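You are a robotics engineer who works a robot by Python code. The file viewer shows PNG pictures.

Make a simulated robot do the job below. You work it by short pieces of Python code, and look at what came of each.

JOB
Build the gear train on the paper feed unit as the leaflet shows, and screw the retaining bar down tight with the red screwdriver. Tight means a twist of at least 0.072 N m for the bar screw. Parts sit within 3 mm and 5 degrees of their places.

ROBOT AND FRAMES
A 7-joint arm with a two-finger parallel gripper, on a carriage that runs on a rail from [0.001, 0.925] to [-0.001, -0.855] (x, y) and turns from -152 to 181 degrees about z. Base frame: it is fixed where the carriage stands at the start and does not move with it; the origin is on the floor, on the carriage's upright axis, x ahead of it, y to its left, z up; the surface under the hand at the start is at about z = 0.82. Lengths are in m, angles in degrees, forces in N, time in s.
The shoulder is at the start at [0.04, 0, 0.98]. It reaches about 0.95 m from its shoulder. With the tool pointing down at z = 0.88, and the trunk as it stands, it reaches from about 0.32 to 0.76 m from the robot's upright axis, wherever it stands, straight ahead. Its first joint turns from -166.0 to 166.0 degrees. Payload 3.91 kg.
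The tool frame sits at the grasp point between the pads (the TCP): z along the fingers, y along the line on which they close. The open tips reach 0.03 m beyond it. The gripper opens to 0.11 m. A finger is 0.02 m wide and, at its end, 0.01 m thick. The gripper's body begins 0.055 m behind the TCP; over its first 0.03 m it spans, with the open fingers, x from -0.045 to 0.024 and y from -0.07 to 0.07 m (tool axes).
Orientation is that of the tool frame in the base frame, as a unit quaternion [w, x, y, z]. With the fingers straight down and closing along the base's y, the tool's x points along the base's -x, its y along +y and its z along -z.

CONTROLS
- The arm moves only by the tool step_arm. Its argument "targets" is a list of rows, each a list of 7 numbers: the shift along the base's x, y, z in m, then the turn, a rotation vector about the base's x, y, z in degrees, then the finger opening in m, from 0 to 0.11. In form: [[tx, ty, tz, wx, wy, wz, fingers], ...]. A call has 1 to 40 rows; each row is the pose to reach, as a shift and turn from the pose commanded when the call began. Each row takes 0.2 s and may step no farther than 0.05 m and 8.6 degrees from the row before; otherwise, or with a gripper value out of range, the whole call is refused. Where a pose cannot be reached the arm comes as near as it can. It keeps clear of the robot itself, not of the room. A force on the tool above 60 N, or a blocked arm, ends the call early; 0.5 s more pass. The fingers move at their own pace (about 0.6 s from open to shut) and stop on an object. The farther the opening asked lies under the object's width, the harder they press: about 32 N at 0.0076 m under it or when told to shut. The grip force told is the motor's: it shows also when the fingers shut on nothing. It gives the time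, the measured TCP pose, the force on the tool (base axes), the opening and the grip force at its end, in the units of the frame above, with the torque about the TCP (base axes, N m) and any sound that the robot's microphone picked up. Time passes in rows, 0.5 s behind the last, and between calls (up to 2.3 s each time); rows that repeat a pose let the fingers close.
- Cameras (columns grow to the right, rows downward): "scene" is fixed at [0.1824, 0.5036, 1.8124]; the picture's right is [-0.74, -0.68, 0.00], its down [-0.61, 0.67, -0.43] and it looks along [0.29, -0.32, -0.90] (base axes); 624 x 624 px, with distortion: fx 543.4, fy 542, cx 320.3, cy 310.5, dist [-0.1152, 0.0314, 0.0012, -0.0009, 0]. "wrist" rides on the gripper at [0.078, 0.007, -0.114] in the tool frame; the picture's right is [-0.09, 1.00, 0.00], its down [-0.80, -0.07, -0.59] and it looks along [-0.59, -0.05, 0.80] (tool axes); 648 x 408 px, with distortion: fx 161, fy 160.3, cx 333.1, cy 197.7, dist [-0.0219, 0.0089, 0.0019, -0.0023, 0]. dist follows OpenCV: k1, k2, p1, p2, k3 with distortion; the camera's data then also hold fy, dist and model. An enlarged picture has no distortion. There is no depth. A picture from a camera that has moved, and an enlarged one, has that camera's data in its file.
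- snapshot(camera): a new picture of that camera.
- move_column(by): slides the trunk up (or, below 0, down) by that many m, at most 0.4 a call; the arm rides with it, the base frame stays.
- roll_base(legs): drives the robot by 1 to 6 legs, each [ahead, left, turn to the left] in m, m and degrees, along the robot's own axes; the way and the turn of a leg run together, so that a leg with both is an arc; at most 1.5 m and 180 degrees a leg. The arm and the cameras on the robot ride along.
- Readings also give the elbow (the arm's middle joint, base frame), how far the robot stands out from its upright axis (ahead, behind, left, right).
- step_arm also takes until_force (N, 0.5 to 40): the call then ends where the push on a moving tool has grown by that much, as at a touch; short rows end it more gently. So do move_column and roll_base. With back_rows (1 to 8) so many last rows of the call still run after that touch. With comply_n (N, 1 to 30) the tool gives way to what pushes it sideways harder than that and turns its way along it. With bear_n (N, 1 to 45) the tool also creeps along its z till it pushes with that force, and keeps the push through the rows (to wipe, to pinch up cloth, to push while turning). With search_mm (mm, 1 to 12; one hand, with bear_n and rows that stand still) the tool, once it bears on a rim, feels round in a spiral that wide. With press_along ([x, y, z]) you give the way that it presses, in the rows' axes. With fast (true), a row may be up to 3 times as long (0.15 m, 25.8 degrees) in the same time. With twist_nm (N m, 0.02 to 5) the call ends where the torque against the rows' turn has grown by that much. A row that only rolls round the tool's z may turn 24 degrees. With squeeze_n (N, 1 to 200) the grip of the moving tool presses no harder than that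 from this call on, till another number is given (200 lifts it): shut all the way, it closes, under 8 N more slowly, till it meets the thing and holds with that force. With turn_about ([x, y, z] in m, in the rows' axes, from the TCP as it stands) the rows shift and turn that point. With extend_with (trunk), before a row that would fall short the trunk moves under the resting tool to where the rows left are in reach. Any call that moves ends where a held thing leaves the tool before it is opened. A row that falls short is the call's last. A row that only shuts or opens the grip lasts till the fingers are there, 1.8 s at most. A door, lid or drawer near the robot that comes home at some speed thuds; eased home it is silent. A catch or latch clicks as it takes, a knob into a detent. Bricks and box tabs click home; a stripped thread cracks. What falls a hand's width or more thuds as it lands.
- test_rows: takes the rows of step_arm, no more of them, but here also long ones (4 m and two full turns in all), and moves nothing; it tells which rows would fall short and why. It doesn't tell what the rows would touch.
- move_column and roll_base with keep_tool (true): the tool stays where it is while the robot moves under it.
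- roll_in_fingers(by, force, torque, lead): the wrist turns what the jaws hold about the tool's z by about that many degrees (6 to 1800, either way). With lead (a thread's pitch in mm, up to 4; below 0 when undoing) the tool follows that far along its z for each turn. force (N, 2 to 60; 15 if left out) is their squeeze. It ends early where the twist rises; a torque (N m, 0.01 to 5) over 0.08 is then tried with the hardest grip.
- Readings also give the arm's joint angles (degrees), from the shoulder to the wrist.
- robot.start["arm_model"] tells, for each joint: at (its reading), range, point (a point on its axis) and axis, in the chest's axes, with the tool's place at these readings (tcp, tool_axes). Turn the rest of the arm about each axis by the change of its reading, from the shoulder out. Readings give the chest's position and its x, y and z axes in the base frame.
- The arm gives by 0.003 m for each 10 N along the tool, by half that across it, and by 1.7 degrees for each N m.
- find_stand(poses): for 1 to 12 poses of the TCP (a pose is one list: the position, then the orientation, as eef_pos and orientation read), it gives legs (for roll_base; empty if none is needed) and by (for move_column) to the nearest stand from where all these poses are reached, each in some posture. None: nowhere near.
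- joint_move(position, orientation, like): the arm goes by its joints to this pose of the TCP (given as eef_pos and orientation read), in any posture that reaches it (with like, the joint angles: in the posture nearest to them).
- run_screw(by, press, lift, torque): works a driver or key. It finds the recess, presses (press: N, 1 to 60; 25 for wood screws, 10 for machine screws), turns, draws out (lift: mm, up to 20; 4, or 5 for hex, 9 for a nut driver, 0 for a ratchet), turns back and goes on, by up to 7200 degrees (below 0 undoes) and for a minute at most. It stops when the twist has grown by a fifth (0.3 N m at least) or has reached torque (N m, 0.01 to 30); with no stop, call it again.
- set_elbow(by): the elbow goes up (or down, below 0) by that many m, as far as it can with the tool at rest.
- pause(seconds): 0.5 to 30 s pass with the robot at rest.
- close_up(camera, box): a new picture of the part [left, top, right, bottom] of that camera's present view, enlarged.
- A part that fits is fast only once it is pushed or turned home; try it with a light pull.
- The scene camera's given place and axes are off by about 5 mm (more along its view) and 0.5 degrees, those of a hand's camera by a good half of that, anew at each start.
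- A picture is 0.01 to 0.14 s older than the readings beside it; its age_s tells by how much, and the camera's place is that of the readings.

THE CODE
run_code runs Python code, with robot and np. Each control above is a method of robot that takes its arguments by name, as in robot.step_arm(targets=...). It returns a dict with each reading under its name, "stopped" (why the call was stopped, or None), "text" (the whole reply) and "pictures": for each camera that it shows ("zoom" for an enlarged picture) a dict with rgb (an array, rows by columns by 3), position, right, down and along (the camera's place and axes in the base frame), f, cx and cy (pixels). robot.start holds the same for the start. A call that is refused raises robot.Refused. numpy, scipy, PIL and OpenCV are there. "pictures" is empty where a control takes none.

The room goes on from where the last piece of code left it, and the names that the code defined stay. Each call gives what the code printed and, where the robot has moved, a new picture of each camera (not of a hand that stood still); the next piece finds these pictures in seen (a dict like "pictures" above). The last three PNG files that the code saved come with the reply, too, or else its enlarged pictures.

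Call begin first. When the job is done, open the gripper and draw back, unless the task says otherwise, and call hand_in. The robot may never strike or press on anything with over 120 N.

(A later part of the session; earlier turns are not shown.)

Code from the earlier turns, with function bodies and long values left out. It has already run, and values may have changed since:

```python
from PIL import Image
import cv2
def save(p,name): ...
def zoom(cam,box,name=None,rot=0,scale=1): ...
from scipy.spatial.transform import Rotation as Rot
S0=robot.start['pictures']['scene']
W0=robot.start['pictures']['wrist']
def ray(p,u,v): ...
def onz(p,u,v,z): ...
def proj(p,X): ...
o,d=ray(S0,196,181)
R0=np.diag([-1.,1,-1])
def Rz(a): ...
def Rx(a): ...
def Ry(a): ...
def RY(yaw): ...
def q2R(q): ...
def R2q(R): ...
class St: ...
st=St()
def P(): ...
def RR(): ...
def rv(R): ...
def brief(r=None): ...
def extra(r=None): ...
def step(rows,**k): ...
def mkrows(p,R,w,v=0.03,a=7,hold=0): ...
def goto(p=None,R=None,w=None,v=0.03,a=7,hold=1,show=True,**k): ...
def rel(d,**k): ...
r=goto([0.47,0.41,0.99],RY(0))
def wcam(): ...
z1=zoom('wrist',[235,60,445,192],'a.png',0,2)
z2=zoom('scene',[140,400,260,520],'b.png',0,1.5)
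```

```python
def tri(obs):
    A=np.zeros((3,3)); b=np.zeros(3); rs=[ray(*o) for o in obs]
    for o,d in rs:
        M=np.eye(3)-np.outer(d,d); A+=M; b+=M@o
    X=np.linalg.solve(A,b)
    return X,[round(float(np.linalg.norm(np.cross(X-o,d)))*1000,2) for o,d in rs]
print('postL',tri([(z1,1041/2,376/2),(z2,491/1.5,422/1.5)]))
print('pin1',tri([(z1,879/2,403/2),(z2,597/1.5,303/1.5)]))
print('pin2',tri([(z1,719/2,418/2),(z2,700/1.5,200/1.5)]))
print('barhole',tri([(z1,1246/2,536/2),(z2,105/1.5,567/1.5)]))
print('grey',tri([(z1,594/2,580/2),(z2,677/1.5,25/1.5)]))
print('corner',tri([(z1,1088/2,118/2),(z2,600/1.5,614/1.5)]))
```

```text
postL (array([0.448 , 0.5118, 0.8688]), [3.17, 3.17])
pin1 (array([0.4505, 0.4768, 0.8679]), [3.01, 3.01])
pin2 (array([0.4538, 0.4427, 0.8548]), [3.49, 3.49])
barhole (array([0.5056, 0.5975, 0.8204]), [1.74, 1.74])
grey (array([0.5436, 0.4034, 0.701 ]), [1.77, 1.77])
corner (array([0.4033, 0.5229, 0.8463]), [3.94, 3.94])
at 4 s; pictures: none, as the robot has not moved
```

```python
CAMP=np.array([0.078,0.007,-0.114])
def wnom():
    # nominal wrist camera at the present reading
    R=RR(); Rs=q2R(robot.start['orientation'])
    p=dict(W0); p.pop('rgb')
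    T=R@Rs.T
    p['position']=P()+T@(W0['position']-np.array(robot.start['eef_pos']))
    for k in('right','down','along'): p[k]=T@W0[k]
    return p
def zat(X,wpx=108,name=None,scale=1.5):
    u,v=proj(wnom(),X); h=wpx*408/648
    l=int(np.clip(u-wpx/2,0,648-wpx)); t=int(np.clip(v-h/2,0,408-h))
    z=zoom('wrist',[l,t,l+wpx,t+int(round(h))],name,0,scale)
    z['cp']=st.cp.copy(); z['cR']=st.cR.copy(); z['mp']=P(); z['mR']=RR()
    return z
views=[]
def calview(p,yaw,R=None):
    goto(p,RY(yaw) if R is None else R,hold=2)
    zs=[zat([0.447,y,0.88]) for y in(0.495,0.415,0.335)]
    views.append(zs); return zs
calview([0.47,0.415,0.95],0)
calview([0.50,0.47,0.95],0)
calview([0.44,0.35,0.95],0)
calview([0.45,0.44,0.95],45)
zs=calview([0.447,0.45,0.95],90)
for z,n in zip(zs,'abc'): save(z,n+'.png')
```

```text
t 4.7 p [0.4701 0.4156 0.9493] rv [0.11 0.11 0.  ] F [-0.8, -0.8, 0.2] T [0.0, 0.02, 0.0] w 0.1099 g 0.1 stop None
t 6.1 p [0.5012 0.471  0.949 ] rv [0.11 0.   0.  ] F [0.4, -0.8, 0.5] T [0.02, 0.01, -0.04] w 0.1099 g 0.0 stop None
t 7.5 p [0.4384 0.3496 0.9511] rv [0.23 0.   0.  ] F [-0.6, -0.2, -0.2] T [0.0, 0.03, 0.03] w 0.1099 g 0.0 stop None
t 9.5 p [0.4504 0.44   0.9485] rv [-0.24  0.24 45.28] F [0.4, -0.3, -0.7] T [-0.01, 0.01, 0.01] w 0.1099 g 0.1 stop None
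t 11.4 p [0.447  0.4502 0.948 ] rv [-0.38  0.13 90.16] F [1.1, -0.7, 0.1] T [0.0, 0.02, 0.01] w 0.1099 g 0.0 stop None
at 11 s; pictures: scene, wrist, a.png, b.png, c.png
```

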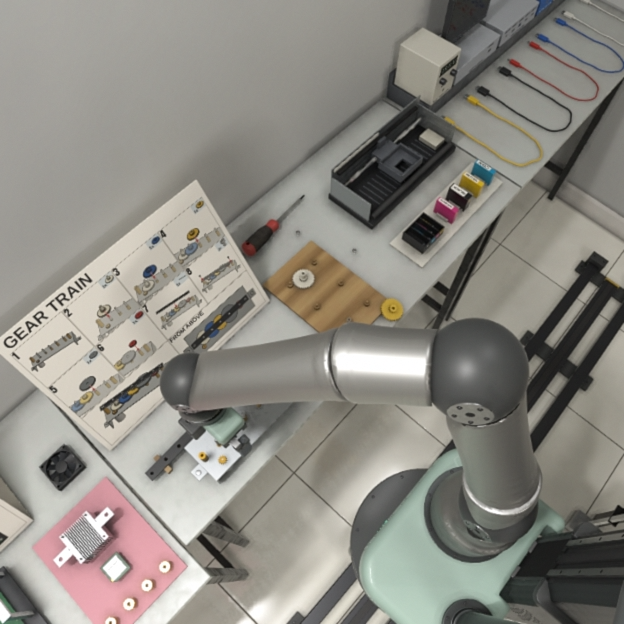

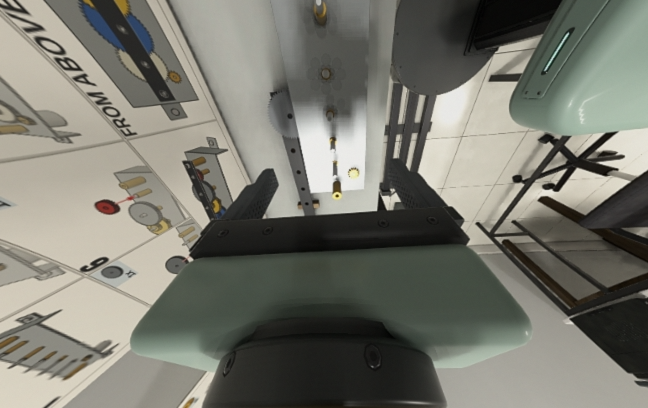

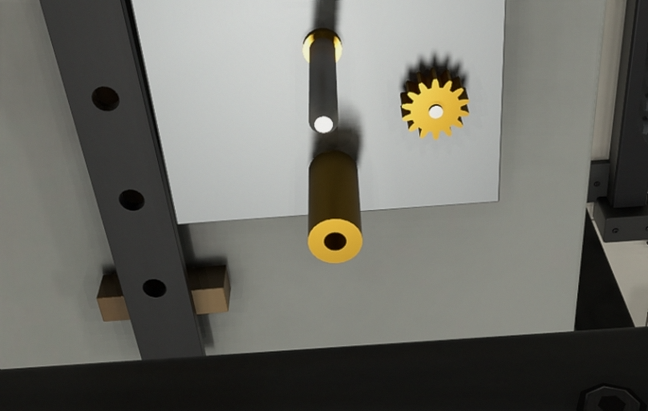

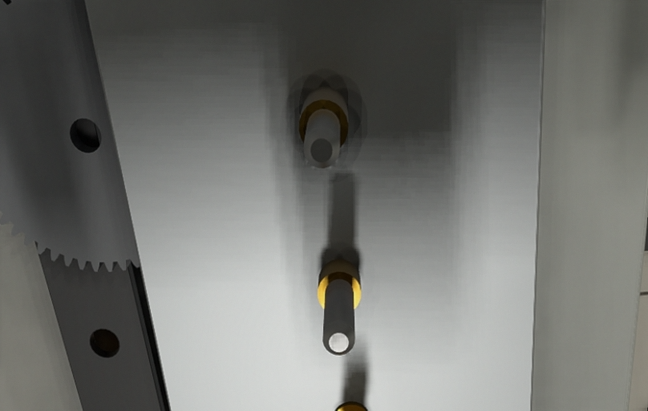

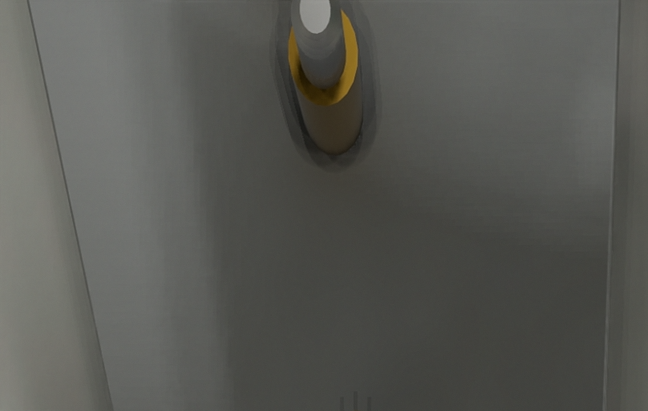

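```python
calview([0.447,0.38,0.95],90); print(st.r['joint angles'])
calview([0.47,0.42,1.0],135); print(st.r['joint angles'])
calview([0.45,0.40,0.95],-45)
calview([0.447,0.38,0.95],-90); print(st.r['joint angles'])
zs=calview([0.46,0.46,0.95],-90)
def sheet(ims,cols,name,scale=1):
    h=max(i.shape[0] for i in ims); w=max(i.shape[1] for i in ims)
    rows=(len(ims)+cols-1)//cols
    S=np.zeros((rows*h,cols*w,3),np.uint8)
    for k,i in enumerate(ims): S[(k//cols)*h:(k//cols)*h+i.shape[0],(k%cols)*w:(k%cols)*w+i.shape[1]]=i
    if scale!=1: S=cv2.resize(S,None,fx=scale,fy=scale,interpolation=cv2.INTER_AREA if scale<1 else cv2.INTER_CUBIC)
    Image.fromarray(S).save(name)
sheet([z['rgb'] for v in views for z in v],6,'a.png',0.4)
```

```text
t 12.6 p [0.4472 0.3807 0.9495] rv [-0.13  0.   90.08] F [0.6, -0.5, -0.7] T [0.01, 0.0, 0.0] w 0.1099 g 0.0 stop None
[7.1, 13.2, 26.8, 115.5, -7.6, 52.8, -66.2]
t 14.7 p [0.4709 0.4202 0.9999] rv [ -0.15   0.   135.08] F [-0.8, 0.0, -0.1] T [-0.01, 0.03, -0.02] w 0.1099 g 0.0 stop None
[8.8, 15.8, 34.9, 104.7, -10.3, 62.6, -105.2]
t 20.3 p [0.4506 0.4008 0.9491] rv [  0.     0.12 -45.03] F [0.4, 0.1, 0.1] T [0.06, 0.02, 0.01] w 0.1099 g 0.1 stop None
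t 22.2 p [0.4478 0.3797 0.9499] rv [ -0.13   0.51 -90.16] F [-0.6, 0.3, 0.4] T [-0.01, -0.01, 0.0] w 0.1099 g 0.2 stop None
[-16.5, 12.3, -0.1, 115.2, 0.3, 52.7, 106.4]
t 23.5 p [0.46   0.4605 0.95  ] rv [ -0.13   0.25 -89.84] F [1.2, 0.4, -0.8] T [0.0, 0.02, -0.01] w 0.1099 g 0.0 stop None
at 23 s; pictures: scene, wrist, a.png
```

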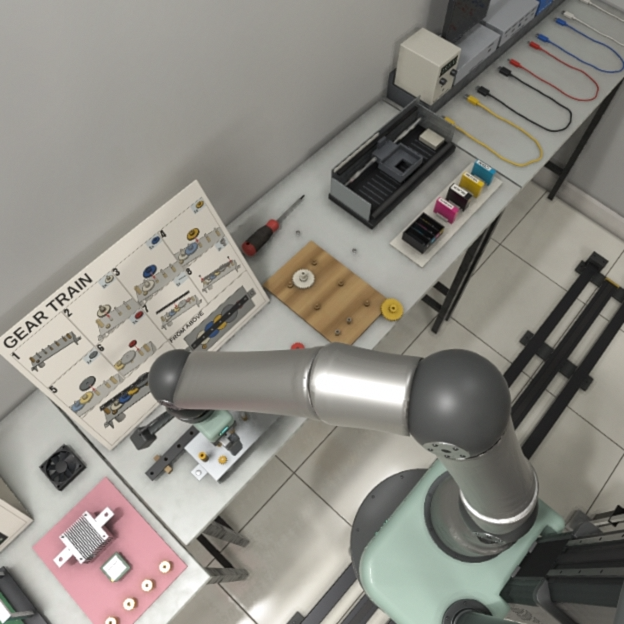

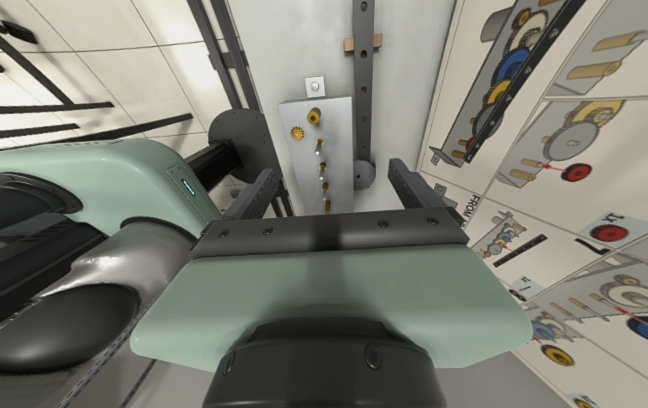

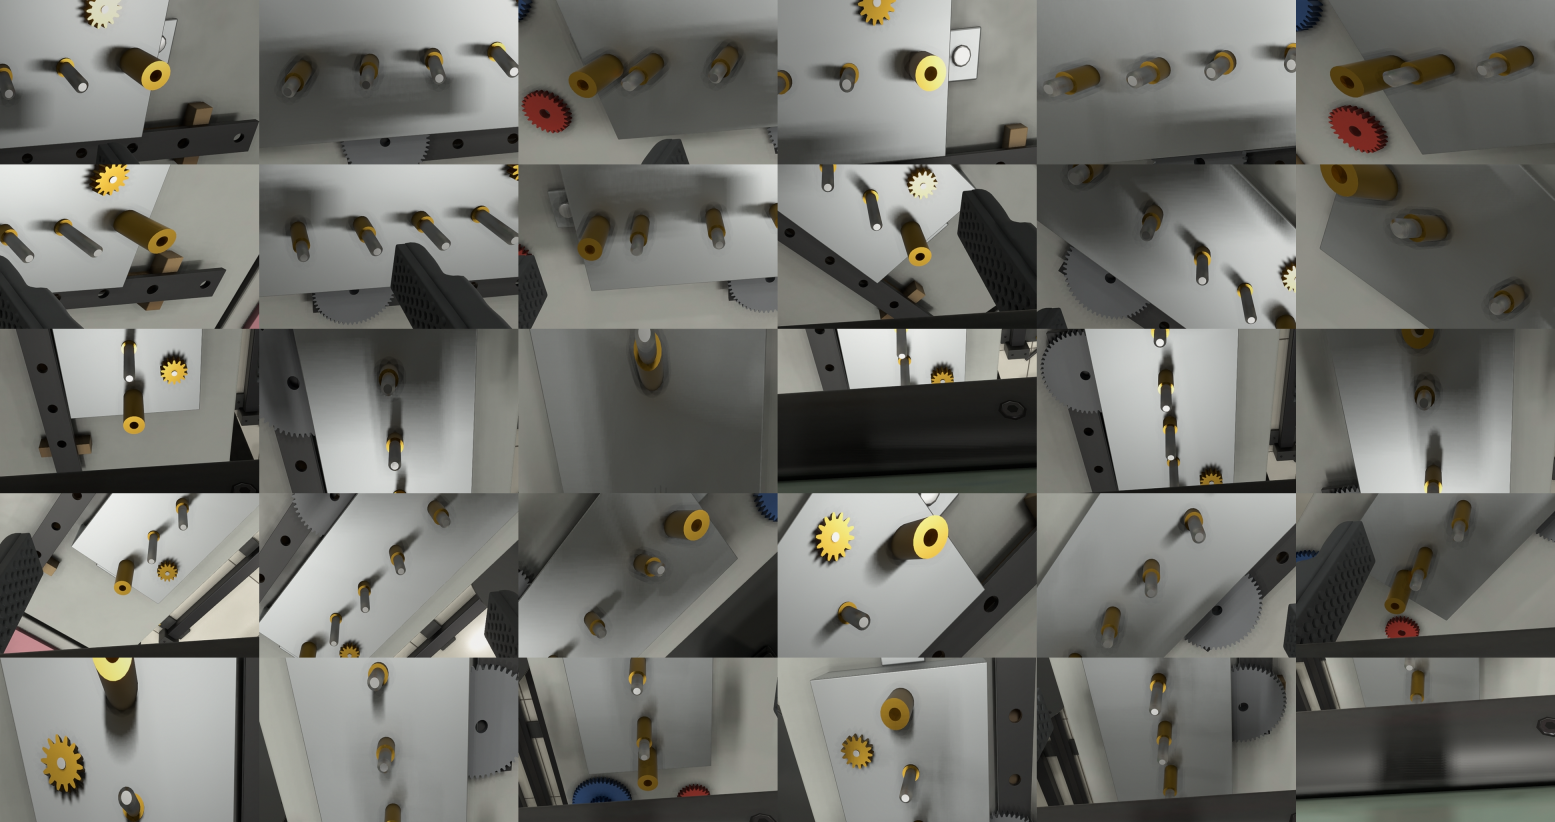

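```python
from scipy.optimize import least_squares
from scipy.ndimage import map_coordinates, gaussian_filter
Z=[z for v in views for z in v]
# camera in tool frame (nominal), from zoom data
def camtool(z):
    R=z['mR']; C=np.c_[z['right'],z['down'],z['along']]
    return R.T@(z['position']-z['mp']), R.T@C
cps=np.array([camtool(z)[0] for z in Z]); print(cps.mean(0),cps.std(0))
Cn=Rot.from_matrix(np.array([camtool(z)[1] for z in Z])).mean().as_matrix(); cn=cps.mean(0); print(Cn)
cal=np.zeros(6)
def cam(z,cal_=None,use='c',dp=np.zeros(3),dr=np.zeros(3)):
    c=cal if cal_ is None else cal_
    if 'cp' not in z: return z
    p,R=(z['cp'],z['cR']) if use=='c' else (z['mp'],z['mR'])
    p=p+dp; R=Rot.from_rotvec(dr,degrees=True).as_matrix()@R
    C=R@Rot.from_rotvec(c[3:6],degrees=True).as_matrix()@Cn
    q=dict(z); q.update(position=p+R@(cn+c[:3]*1e-3),right=C[:,0],down=C[:,1],along=C[:,2])
    return q
def sh(x,y):
    k=int(y//164.4)*6+int(x//259.2); return k,(x%259.2)/0.4,(y%164.4)/0.4
obs=[('L',)+sh(*a) for a in [(156,75),(931,73),(161,241),(920,256),(133,425),(123,588),(930,537),(895,713)]]+[('R',)+sh(*a) for a in [(582,83),(1349,81),(590,249),(696,525),(1395,605),(647,783)]]
def BA(obs,X0,use='c',show=True):
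    names=list(X0)
    def f(x):
        c=x[:6]; X={n:x[6+3*i:9+3*i] for i,n in enumerate(names)}
        res=[]; cams={}
        for n,k,u,v in obs:
            if k not in cams: cams[k]=cam(Z[k],c,use)
            o,d=ray(cams[k],u,v); e=X[n]-o; res+=list((e-d*(e@d))*1000)
        return np.r_[res,c[:3]*0.05,c[3:]*0.5]
    s=least_squares(f,np.r_[np.zeros(6),np.concatenate([X0[n] for n in names])],x_scale=np.r_[np.ones(6),np.ones(3*len(names))*1e-3])
    X={n:s.x[6+3*i:9+3*i] for i,n in enumerate(names)}
    e=s.fun[:-6].reshape(-1,3)
    if show: print(use,'cal',s.x[:6],'rms',np.sqrt((e**2).sum(1).mean())); [print(n,X[n]) for n in names]
    return s.x[:6],X,e
for use in 'mc':
    c,X,e=BA(obs,dict(L=[.447,.512,.87],R=[.447,.314,.87]),use); print(np.round(np.linalg.norm(e,axis=1),2))
```

```text
[ 0.078   0.0063 -0.1142] [0.0011 0.0008 0.001 ]
[[-0.0871 -0.8009 -0.5924]
 [ 0.9962 -0.0699 -0.052 ]
 [ 0.0002 -0.5947  0.804 ]]
m cal [-4.2463  4.5536 -4.298   0.742  -0.0947  0.1339] rms 0.6765318029014316
L [0.4454 0.5051 0.8892]
R [0.4454 0.3068 0.8902]
[0.36 0.54 0.45 0.98 0.77 0.56 0.61 0.4  0.46 0.16 0.08 0.59 1.04 1.3 ]
c cal [-5.1356  2.9059  0.0002  0.372   0.1048 -0.1281] rms 0.5640040344656276
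L [0.445  0.504  0.8869]
R [0.4453 0.3077 0.8883]
[0.43 0.35 0.68 0.34 0.46 0.87 0.32 0.63 0.52 0.17 0.6  0.42 1.   0.53]
at 23 s; pictures: none, as the robot has not moved
```

```python
for z in Z[:12]: print(z['position'],z['along'],z['f'],z['cx'],z['cy'])
r1=robot.close_up(camera='wrist',box=[280,90,388,158]); print(r1.keys()); print(r1['text'])
r2=robot.pause(seconds=0.5); print(r2['text'])
r3=robot.pause(seconds=0.5); print(r3['text'])
```

```text
[0.3924 0.4226 1.0628] [ 0.5913 -0.0515 -0.8048] 937.6 -85.5 590.5
[0.3924 0.4226 1.0628] [ 0.5913 -0.0515 -0.8048] 951.2 340.9 557.2
[0.3924 0.4226 1.0628] [ 0.5913 -0.0515 -0.8048] 951.2 759.0 521.7
[0.4239 0.4763 1.0646] [ 0.5921 -0.0496 -0.8043] 937.6 215.5 755.7
[0.4239 0.4763 1.0646] [ 0.5921 -0.0496 -0.8043] 944.3 679.3 710.2
[0.4239 0.4763 1.0646] [ 0.5921 -0.0496 -0.8043] 947.8 1117.5 665.1
[0.361  0.3551 1.0635] [ 0.5919 -0.0495 -0.8044] 934.5 -379.5 460.3
[0.361  0.3551 1.0635] [ 0.5919 -0.0495 -0.8044] 948.9 6.4 432.4
[0.361  0.3551 1.0635] [ 0.5919 -0.0495 -0.8044] 960.0 395.7 402.8
[0.39   0.3882 1.0643] [ 0.4525  0.3802 -0.8067] 955.5 125.2 300.6
[0.39   0.3882 1.0643] [ 0.4525  0.3802 -0.8067] 953.6 413.2 533.5
[0.39   0.3882 1.0643] [ 0.4525  0.3802 -0.8067] 942.1 814.1 852.7
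dict_keys(['stopped', 'text', '5.87 times; it has an f, cx and cy of its own', 'pictures'])
5.87 times; it has an f, cx and cy of its own
time: 24.0
eef_pos: [0.4601, 0.4603, 0.95]
orientation: [-0.002, 0.706, 0.708, -0.001]
force: [-0.3, 0.8, 0.3]
mean force: [0.42, -0.26, -0.02]
wrist_torque: [0.0, 0.01, -0.01]
width: 0.1099
grip_force: 0.1
joint angles: [-21.2, 17.5, 4.9, 107.6, -1.5, 55.1, 116.8]
elbow: [0.1782, 0.3162, 1.3299]
trunk travel left (down, up): [-0.425, 0.165]
robot x, y, heading: [0.001, 0.2568, 0.4]
stands out: [0.531, 0.209, 0.878, 1.323]
chest position: [-0.0005, 0.258, 0.9806]
chest axes: [[1.0, 0.0016, 0.0], [-0.0016, 1.0, 0.0], [0.0, 0.0, 1.0]]
time: 24.5
eef_pos: [0.4601, 0.4603, 0.95]
orientation: [-0.002, 0.706, 0.708, -0.001]
force: [0.4, 0.4, -0.5]
mean force: [0.09, 0.32, 0.14]
wrist_torque: [0.01, 0.0, 0.04]
width: 0.1099
grip_force: 0.1
joint angles: [-21.2, 17.5, 4.9, 107.6, -1.5, 55.1, 116.8]
elbow: [0.1782, 0.3162, 1.3299]
trunk travel left (down, up): [-0.425, 0.165]
robot x, y, heading: [0.001, 0.2568, 0.4]
stands out: [0.531, 0.209, 0.878, 1.323]
chest position: [-0.0005, 0.258, 0.9806]
chest axes: [[1.0, 0.0016, 0.0], [-0.0016, 1.0, 0.0], [0.0, 0.0, 1.0]]
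at 24 s; pictures: scene, wrist, 062_zoom.png
```

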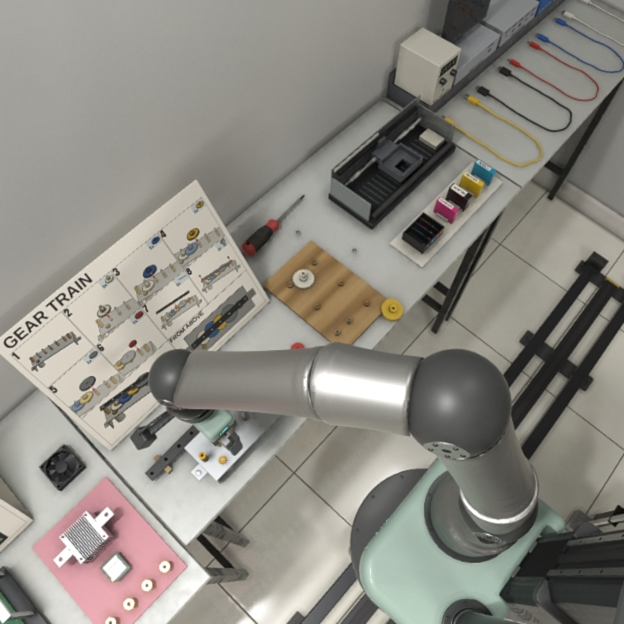

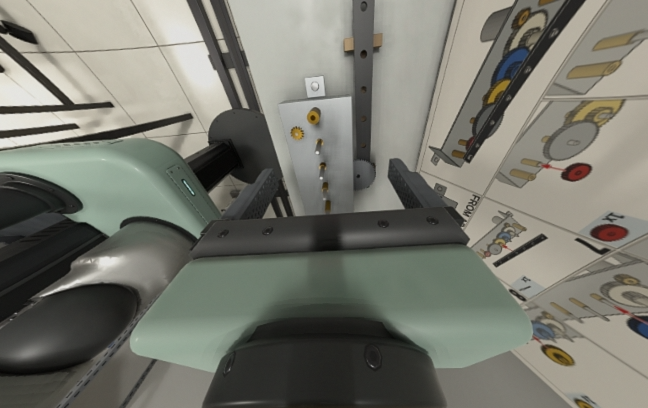

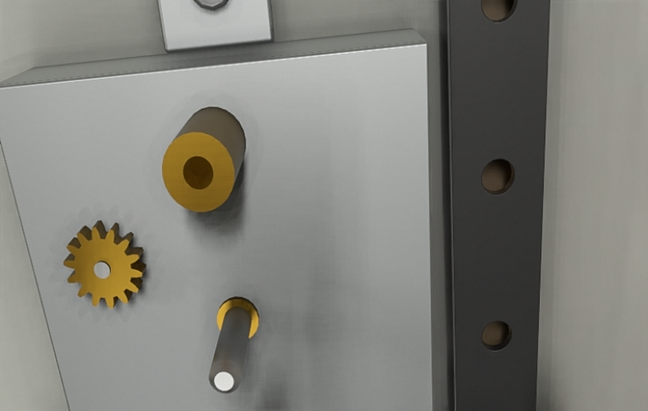

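```python
def projN(p,X):
    X=np.asarray(X,float)-np.array(p['position'])
    a=X@p['along']
    return np.stack([p['cx']+p['f']*(X@p['right'])/a,p['cy']+p['f']*(X@p['down'])/a],-1)
def samp(p,X,img=None):
    uv=projN(p,X); img=p['rgb'].astype(float) if img is None else img
    out=np.stack([map_coordinates(img[...,c],[uv[...,1],uv[...,0]],order=1,cval=np.nan) for c in range(img.shape[2])],-1)
    return out
def ortho(p,c,half=0.03,res=0.0001,hy=None):
    # top view: image up = +x, image left = +y
    hy=half if hy is None else hy
    n=int(2*half/res); m=int(2*hy/res)
    gx,gy=np.meshgrid(c[0]+half-(np.arange(n)+.5)*res,c[1]+hy-(np.arange(m)+.5)*res,indexing='ij')
    X=np.stack([gx,gy,np.full_like(gx,c[2])],-1)
    return np.nan_to_num(samp(p,X)).astype(np.uint8)
def circfit(p,c,r,search=0.002,rtol=0.15,arc=None,nrm=None):
    c=np.array(c,float); img=gaussian_filter(p['rgb'].astype(float),(0.7,0.7,0))
    th=np.linspace(0,2*np.pi,72,endpoint=False) if arc is None else np.radians(np.linspace(arc[0],arc[1],72))
    U=np.c_[np.cos(th),np.sin(th),0*th]
    h=np.linalg.norm(c-p['position'])/p['f']*1.0
    def score(cs,rs):
        a=samp(p,cs[:,None,:]+(rs[:,None,None]-h)*U,img); b=samp(p,cs[:,None,:]+(rs[:,None,None]+h)*U,img)
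        g=np.sqrt(np.linalg.norm(a-b,axis=-1)); return np.nan_to_num(g).mean(1)
    best=(c,r)
    for s,n,rt,nr in((search,int(max(9,search/h*2+1)),rtol*r,7),(h*1.2,9,min(rtol*r,h*1.5),7),(h*.3,7,h*.3,5)):
        g=np.linspace(-s,s,n); G=np.array(np.meshgrid(g,g,np.linspace(-rt,rt,nr),indexing='ij')).reshape(3,-1).T
        cs=best[0]+np.c_[G[:,:2],0*G[:,0]]; rs=best[1]+G[:,2]
        sc=score(cs,rs); i=sc.argmax(); best=(cs[i],rs[i]); b=sc[i]
    return best[0],best[1],b
cal,X,e=BA(obs,dict(L=[.447,.512,.87],R=[.447,.314,.87]),'c',False)
ims=[ortho(cam(Z[k]),[0.445,y,0.887],0.03,0.0001,0.04) for k,y in((3,0.49),(27,0.49),(4,0.42),(25,0.40),(2,0.33),(20,0.33))]
sheet(ims,2,'a.png',0.8)
```

```text
at 24 s; pictures: a.png
```

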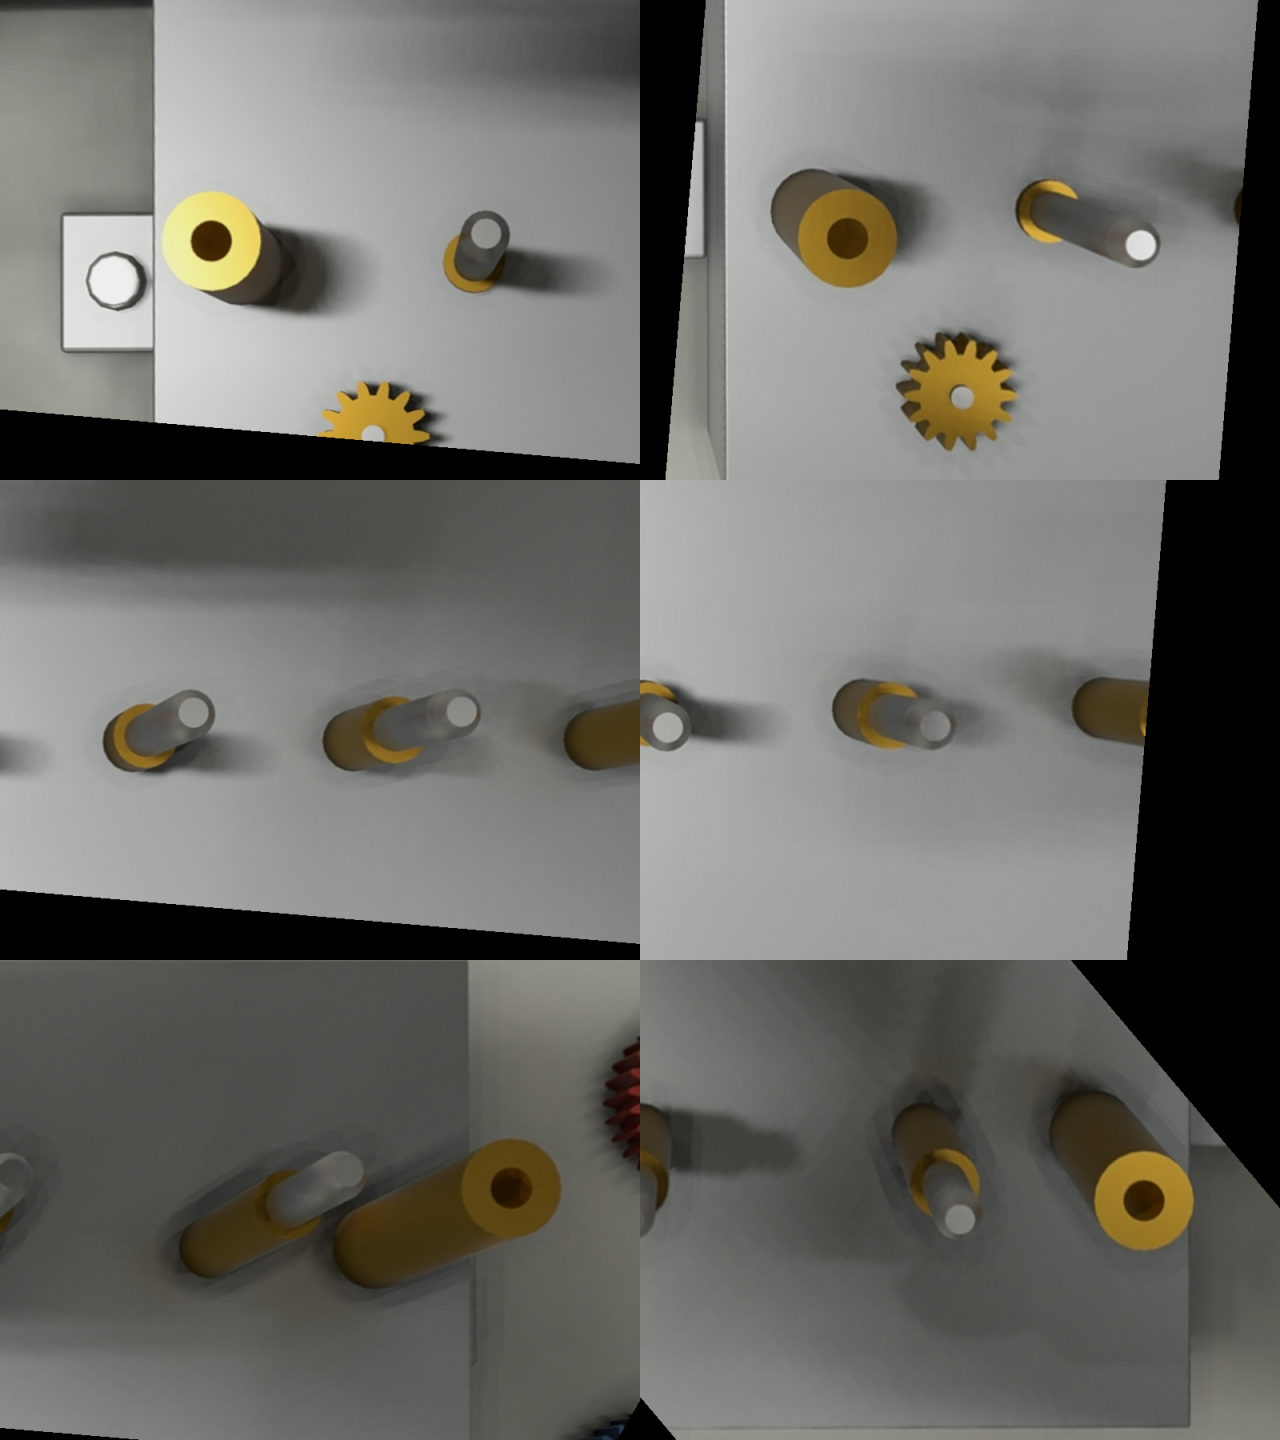

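```python
F={'L':([.445,.5038,.8875],.00615),'R':([.445,.307,.8875],.00615),'p1':([.4452,.4695,.8925],.0018),'p2':([.4452,.4365,.8925],.0018),'p3':([.4452,.4035,.8925],.0018),'p4':([.4452,.369,.8925],.0018),'p5':([.4452,.3295,.8925],.0018)}
def visible(p,X,m=18):
    u,v=projN(p,X); h,w=p['rgb'].shape[:2]
    return m<u<w-m and m<v<h-m
def detect(F,search=0.002,thr=4):
    obs=[];tiles=[]
    for n,(X,r) in F.items():
        for k,z in enumerate(Z):
            p=cam(z)
            if not visible(p,X,18 if r<.003 else 35): continue
            c,rr,s=circfit(p,X,r,search,0.06)
            im=ortho(p,c,0.008,0.0002); cv2.circle(im,(40,40),int(rr/0.0002),(255,0,0),1)
            cv2.putText(im,f'{len(tiles)}',(1,10),0,0.4,(0,255,0)); cv2.putText(im,f'{s:.1f}',(1,76),0,0.4,(0,255,255)); tiles.append(im)
            obs.append((n,k,*projN(p,c),rr,s))
    sheet(tiles,14,'a.png',1.3); return obs
ob=detect(F)
```

```text
at 24 s; pictures: a.png
```

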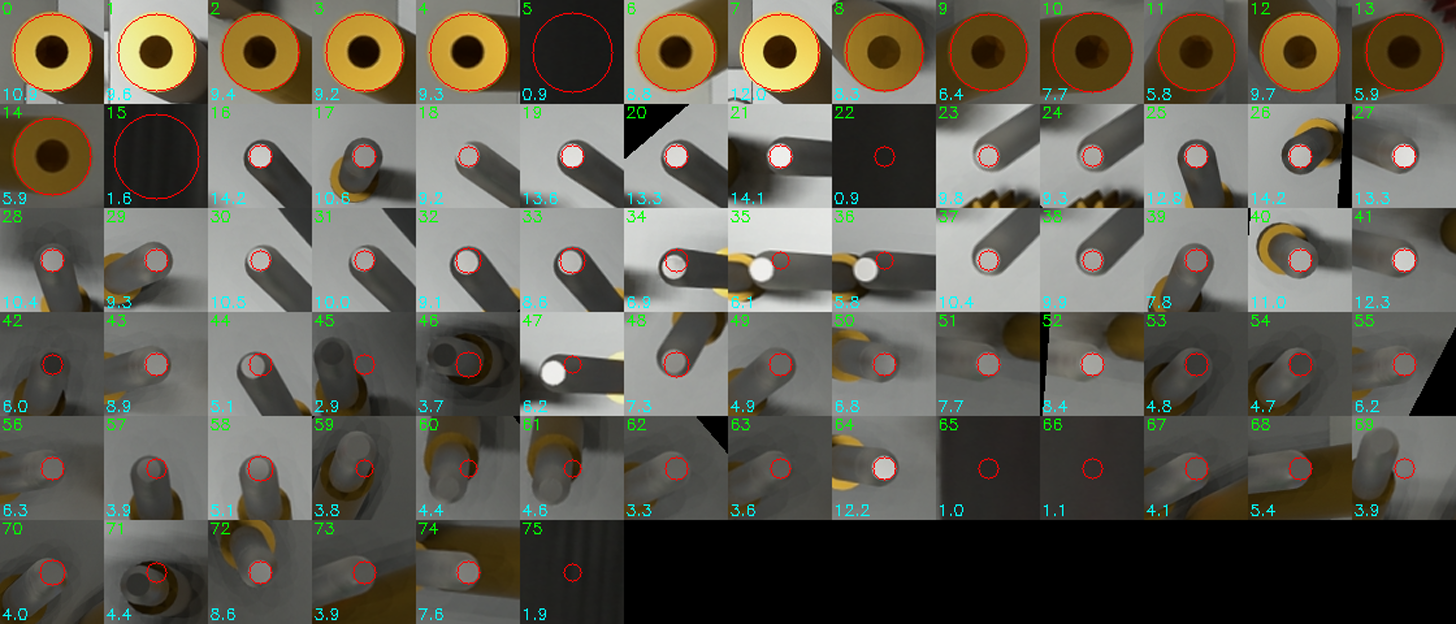

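```python
bad={5,15,22,32,33,34,35,36,44,45,46,47,48,57,58,59,60,61,65,66,69,70,71,73,75}
good=[o[:4] for i,o in enumerate(ob) if i not in bad]
cal,X,e=BA(good,{n:F[n][0] for n in F},'c')
for vi in range(len(views)):
    m=[i for i,o in enumerate(good) if o[1]//3==vi]
    print(vi,len(m),np.round(e[m].mean(0),2),np.round(e[m].std(0),2), np.round((Z[vi*3]['mp']-Z[vi*3]['cp'])*1000,1))
F={n:(X[n],F[n][1]) for n in F}
ob=detect(F,0.001)
```

```text
c cal [-3.4884  3.0427  0.0001  0.3848 -0.3318 -0.0672] rms 0.43018366762578714
L [0.4449 0.504  0.8878]
R [0.4453 0.3078 0.8894]
p1 [0.4449 0.4699 0.8951]
p2 [0.445  0.438  0.8949]
p3 [0.4452 0.4058 0.8941]
p4 [0.445  0.3716 0.8963]
p5 [0.4452 0.3314 0.8963]
0 8 [-0.37  0.17 -0.1 ] [0.1  0.16 0.09] [ 0.1  0.6 -0.7]
1 8 [ 0.35  0.17 -0.01] [0.06 0.13 0.07] [ 1.2  1.  -1. ]
2 5 [-0.16  0.09  0.04] [0.03 0.21 0.13] [-1.6 -0.4  1.1]
3 3 [-0.31 -0.15 -0.18] [0.08 0.03 0.02] [ 0.4  0.  -1.5]
4 2 [ 0.28 -0.19 -0.12] [0.01 0.09 0.08] [ 0.   0.2 -2. ]
code16:7: RuntimeWarning: Mean of empty slice.
  print(vi,len(m),np.round(e[m].mean(0),2),np.round(e[m].std(0),2), np.round((Z[vi*3]['mp']-Z[vi*3]['cp'])*1000,1))
numpy/_core/_methods.py:136: RuntimeWarning: invalid value encountered in divide
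  ret = um.true_divide(
numpy/_core/_methods.py:222: RuntimeWarning: Degrees of freedom <= 0 for slice
  ret = _var(a, axis=axis, dtype=dtype, out=out, ddof=ddof,
numpy/_core/_methods.py:180: RuntimeWarning: invalid value encountered in divide
  arrmean = um.true_divide(arrmean, div, out=arrmean,
numpy/_core/_methods.py:211: RuntimeWarning: invalid value encountered in divide
  ret = um.true_divide(
5 0 [nan nan nan] [nan nan nan] [ 0.2  0.7 -0.5]
6 7 [ 0.15  0.09 -0.04] [0.2  0.09 0.07] [ 0.9  0.2 -0.1]
7 7 [ 0.11 -0.38  0.16] [0.09 0.08 0.13] [ 0.6  0.8 -0.9]
8 6 [ 0.2   0.27 -0.08] [0.2  0.14 0.06] [ 0.8 -0.3 -0.1]
9 5 [-0.32 -0.38  0.22] [0.14 0.16 0.08] [0.  0.5 0. ]
at 24 s; pictures: a.png
```

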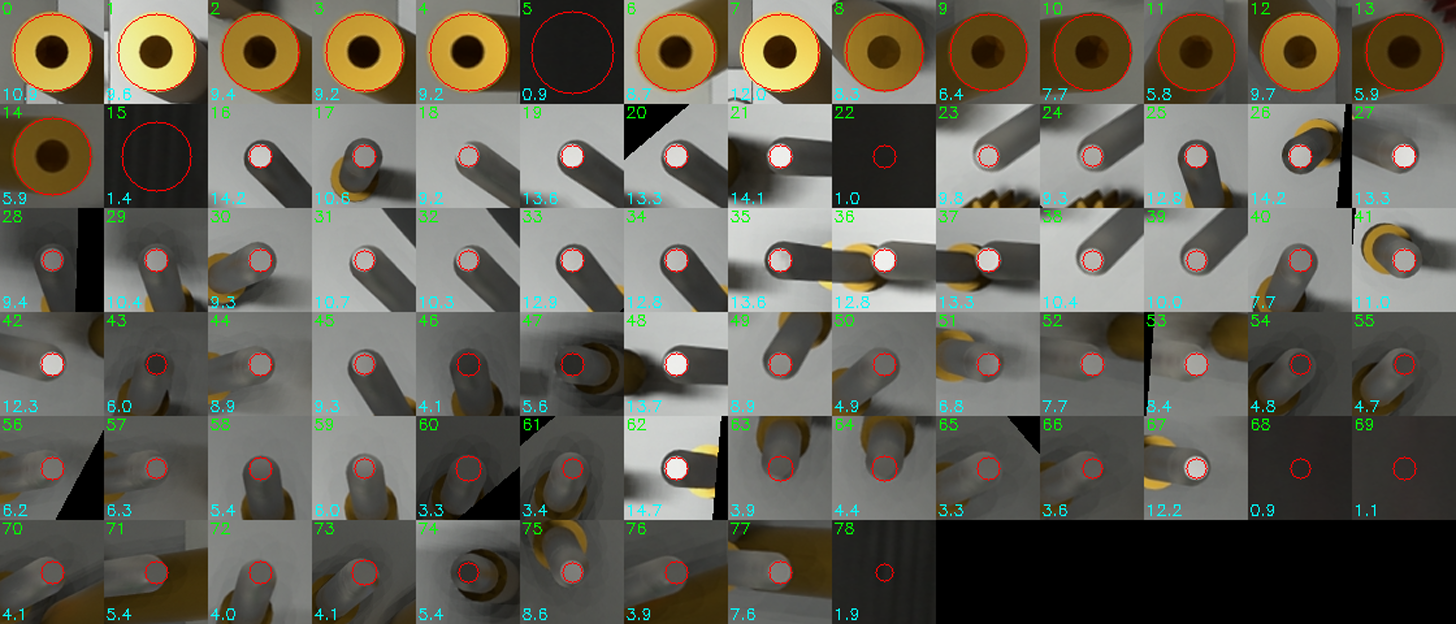

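```python
calview([0.445,0.42,0.95],0,Rx(-25)@RY(-90))
calview([0.445,0.40,0.96],0,Rx(20)@RY(-90))
calview([0.46,0.42,0.95],0,RY(0))
calview([0.46,0.44,0.955],0,Rx(25)@RY(0))
calview([0.46,0.38,0.955],0,Rx(-25)@RY(0))
calview([0.44,0.41,0.955],0,Ry(-20)@RY(0))
goto([0.46,0.41,0.97],RY(0))
Z=[z for v in views for z in v]
ob=detect(F,0.002)
```

```text
t 25.8 p [0.4438 0.4204 0.95  ] rv [-19.47 -19.47 -88.38] F [-0.6, 0.1, -0.5] T [0.04, 0.01, -0.02] w 0.1099 g 0.1 stop None
t 27.7 p [0.4448 0.4004 0.9602] rv [ 15.72  15.85 -88.83] F [0.1, -0.5, 0.6] T [0.04, 0.01, -0.01] w 0.1099 g 0.0 stop None
t 31.0 p [0.4611 0.4199 0.95  ] rv [ 0.23  0.   -0.11] F [0.8, 0.5, -0.1] T [-0.02, 0.01, -0.03] w 0.1099 g 0.1 stop None
t 32.9 p [0.4598 0.4391 0.9547] rv [24.49  0.    0.  ] F [-0.6, -0.2, 0.6] T [0.02, 0.02, -0.01] w 0.1099 g 0.0 stop None
t 35.0 p [0.4604 0.3807 0.9553] rv [-25.07   0.23  -0.12] F [0.1, -0.8, 1.2] T [0.01, -0.02, 0.01] w 0.1099 g 0.1 stop None
t 36.5 p [0.4404 0.4112 0.9549] rv [ -0.35 -20.15  -0.23] F [0.0, -0.3, 0.3] T [0.03, -0.03, 0.0] w 0.1099 g 0.0 stop None
t 37.8 p [0.4602 0.4101 0.9694] rv [ 0.   -0.11  0.23] F [-0.5, -0.4, -1.1] T [-0.04, 0.02, -0.03] w 0.1099 g 0.0 stop None
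at 38 s; pictures: scene, wrist, a.png
```

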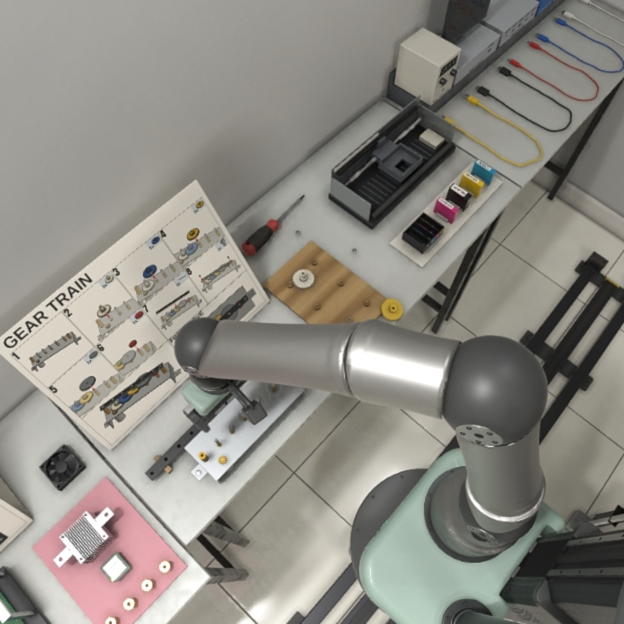

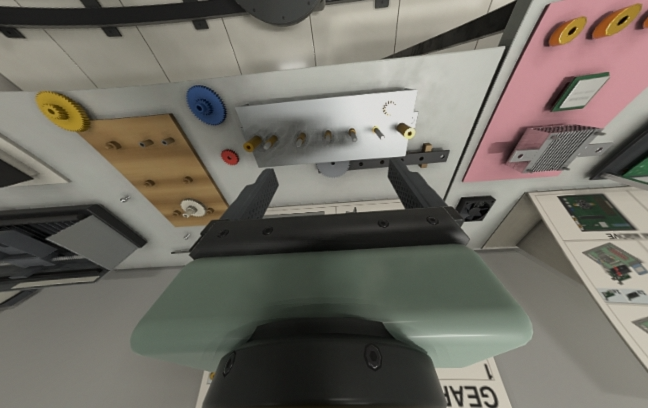

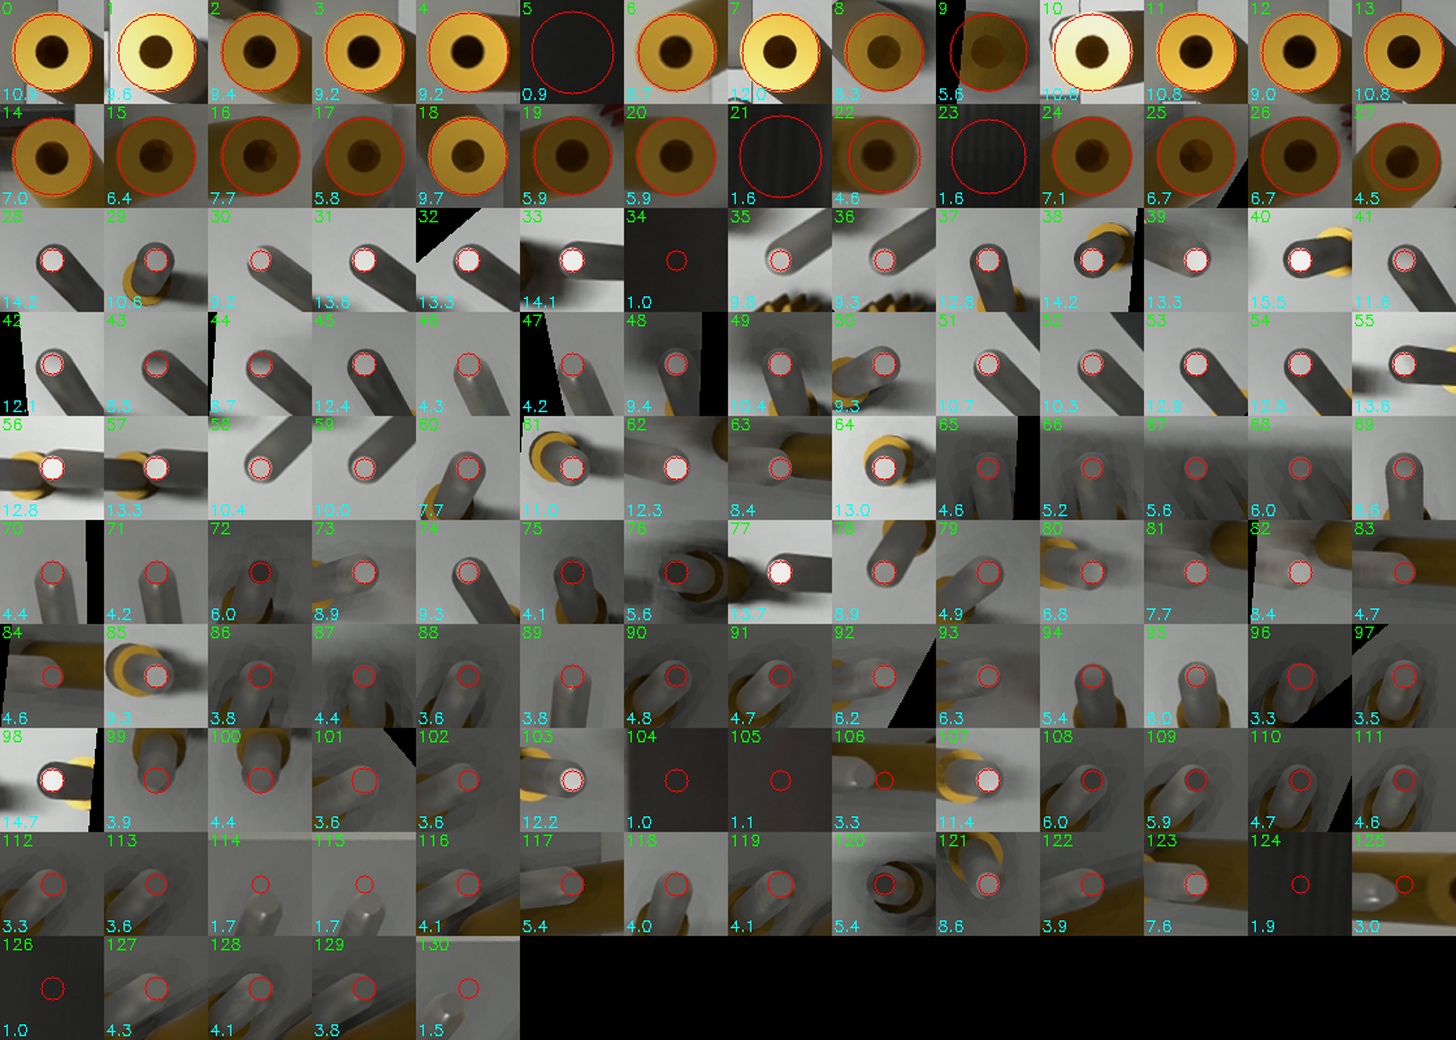

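```python
good=[o[:4] for i,o in enumerate(ob) if o[5]>4.55 and i not in (9,14,22,27)]
names=list(F); NV=len(views)
def unpack(x):
    c=x[:6]; X={}
    for i,n in enumerate(names): X[n]=np.r_[x[6+2*i:8+2*i],x[20] if n in 'LR' else x[21]]*1e-3
    d=x[22:].reshape(NV,6); return c,X,d
def f(x):
    c,X,d=unpack(x); res=[]; cams={}
    for n,k,u,v in good:
        if k not in cams: cams[k]=cam(Z[k],c,'c',d[k//3,:3]*1e-3,d[k//3,3:])
        o,dd=ray(cams[k],u,v); e=X[n]-o; res+=list((e-dd*(e@dd))*1000/0.06)
    return np.r_[res,c[:3]/3,c[3:]/0.3,(d[:,:3]/0.3).ravel(),(d[:,3:]/0.1).ravel()]
x0=np.r_[cal,np.concatenate([F[n][0][:2] for n in names])*1000,888.5,895,np.zeros(6*NV)]
s=least_squares(f,x0,loss='soft_l1')
c,X,d=unpack(s.x); cov=np.linalg.inv(s.jac.T@s.jac); sd=np.sqrt(np.diag(cov))
print(c,sd[:6]); [print(n,X[n]*1000) for n in names]; print(sd[6:22]); print(np.round(d,2)); print(np.std(s.fun[:3*len(good)])*0.06)
print(np.diff([X[n][1]*1000 for n in ['L','p1','p2','p3','p4','p5','R']]))
```

```text
[-4.005   1.9343  2.3872  0.0019 -0.1824  0.1097] [0.3137 0.3107 0.6432 0.0701 0.0736 0.1775]
L [445.1151 503.831  885.5683]
R [444.9408 307.4972 885.5683]
p1 [445.0765 469.8711 892.6391]
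p2 [445.032  437.9806 892.6391]
p3 [445.0109 406.0919 892.6391]
p4 [445.0092 371.2488 892.6391]
p5 [444.9673 331.3846 892.6391]
[0.2777 0.3227 0.3826 0.343  0.1928 0.2272 0.1395 0.1576 0.1446 0.1343 0.2099 0.1783 0.3156 0.2731 0.6544 0.6408]
[[-0.45  0.26 -0.09  0.08  0.02  0.06]
 [ 0.4   0.14  0.23  0.08 -0.02  0.04]
 [-0.72 -0.24  0.03  0.13  0.05 -0.02]
 [-0.27 -0.17  0.07 -0.01  0.04  0.21]
 [ 0.22  0.18 -0.38 -0.04 -0.02  0.08]
 [-0.35 -0.03  0.14  0.01  0.03 -0.05]
 [ 0.12  0.26 -0.15  0.08 -0.04  0.09]
 [ 0.13 -0.19  0.08 -0.07 -0.01 -0.02]
 [ 0.27  0.33 -0.38  0.06 -0.01 -0.11]
 [-0.13 -0.55  0.51 -0.07  0.03  0.02]
 [ 0.24 -0.34  0.11 -0.01 -0.02 -0.04]
 [-0.04  0.19  0.12  0.01  0.01  0.1 ]
 [ 0.06  0.21 -0.23  0.13 -0.02 -0.07]
 [-0.46 -0.8  -0.36 -0.31  0.01 -0.11]
 [ 0.54  0.06  0.16 -0.08 -0.03 -0.1 ]
 [ 0.    0.    0.    0.    0.    0.  ]]
0.02943992675154709
[-33.9599 -31.8906 -31.8886 -34.8431 -39.8642 -23.8875]
at 38 s; pictures: none, as the robot has not moved
```

```python
def f2(x):
    c,X,d=unpack(x)
    return np.r_[f(x),((X['L'][1]-X['R'][1])*1000-197)/0.1]
s=least_squares(f2,s.x,loss='soft_l1'); cal,XP,d=unpack(s.x); print(cal); [print(n,XP[n]*1000) for n in names]
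V={}
def look(tag,p,R,targets,wpx=108):
    goto(p,R,hold=4)
    for n,X in targets.items(): V.setdefault(n,[]).append(zat(X,wpx))
G0=dict(white=[0.572,0.120,0.835],yellow=[0.393,0.049,0.83],blue=[0.40,0.239,0.825],red=[0.476,0.239,0.825],grey=[0.496,0.409,0.835],s1=[0.661,0.041,0.828],s2=[0.542,-0.006,0.828])
def sub(*n): return {k:G0[k] for k in n}
look('',[0.46,0.24,0.94],RY(0),sub('blue','red'))
look('',[0.44,0.22,0.94],RY(-90),sub('blue','red'))
look('',[0.42,0.04,0.94],RY(-90),sub('yellow'))
look('',[0.41,0.05,0.94],RY(0),sub('yellow'))
look('',[0.41,0.07,0.94],RY(80),sub('yellow'))
sheet([z['rgb'] for n in('blue','red','yellow') for z in V[n]],2,'a.png',1)
```

```text
[-3.7929  1.9805  2.102   0.0009 -0.1776  0.1301]
L [445.117  504.1424 885.2422]
R [444.872  307.1593 885.2422]
p1 [445.0653 470.0661 892.3438]
p2 [445.0091 438.0702 892.3438]
p3 [444.9768 406.0778 892.3438]
p4 [444.9623 371.1218 892.3438]
p5 [444.9067 331.1311 892.3438]
t 39.8 p [0.459  0.2402 0.9402] rv [ 0.   -0.11  0.23] F [0.1, -0.5, 0.0] T [0.03, 0.0, 0.01] w 0.1099 g 0.0 stop None
t 43.3 p [0.4408 0.2188 0.9391] rv [  0.13   0.25 -89.59] F [0.3, -0.3, 0.4] T [0.01, 0.01, 0.06] w 0.1099 g 0.0 stop None
t 45.6 p [0.4186 0.039  0.9394] rv [  0.13   0.25 -90.08] F [-0.7, -0.4, 0.4] T [0.02, 0.02, 0.01] w 0.1099 g 0.1 stop None
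t 49.1 p [0.4111 0.0497 0.9403] rv [0.   0.11 0.  ] F [0.9, 0.3, -0.1] T [-0.01, -0.01, 0.03] w 0.1099 g 0.1 stop None
t 52.4 p [0.4091 0.0699 0.9406] rv [-0.12  0.25 79.86] F [0.0, 0.0, 0.5] T [0.01, -0.02, -0.05] w 0.1099 g 0.1 stop None
at 52 s; pictures: scene, wrist, a.png
```

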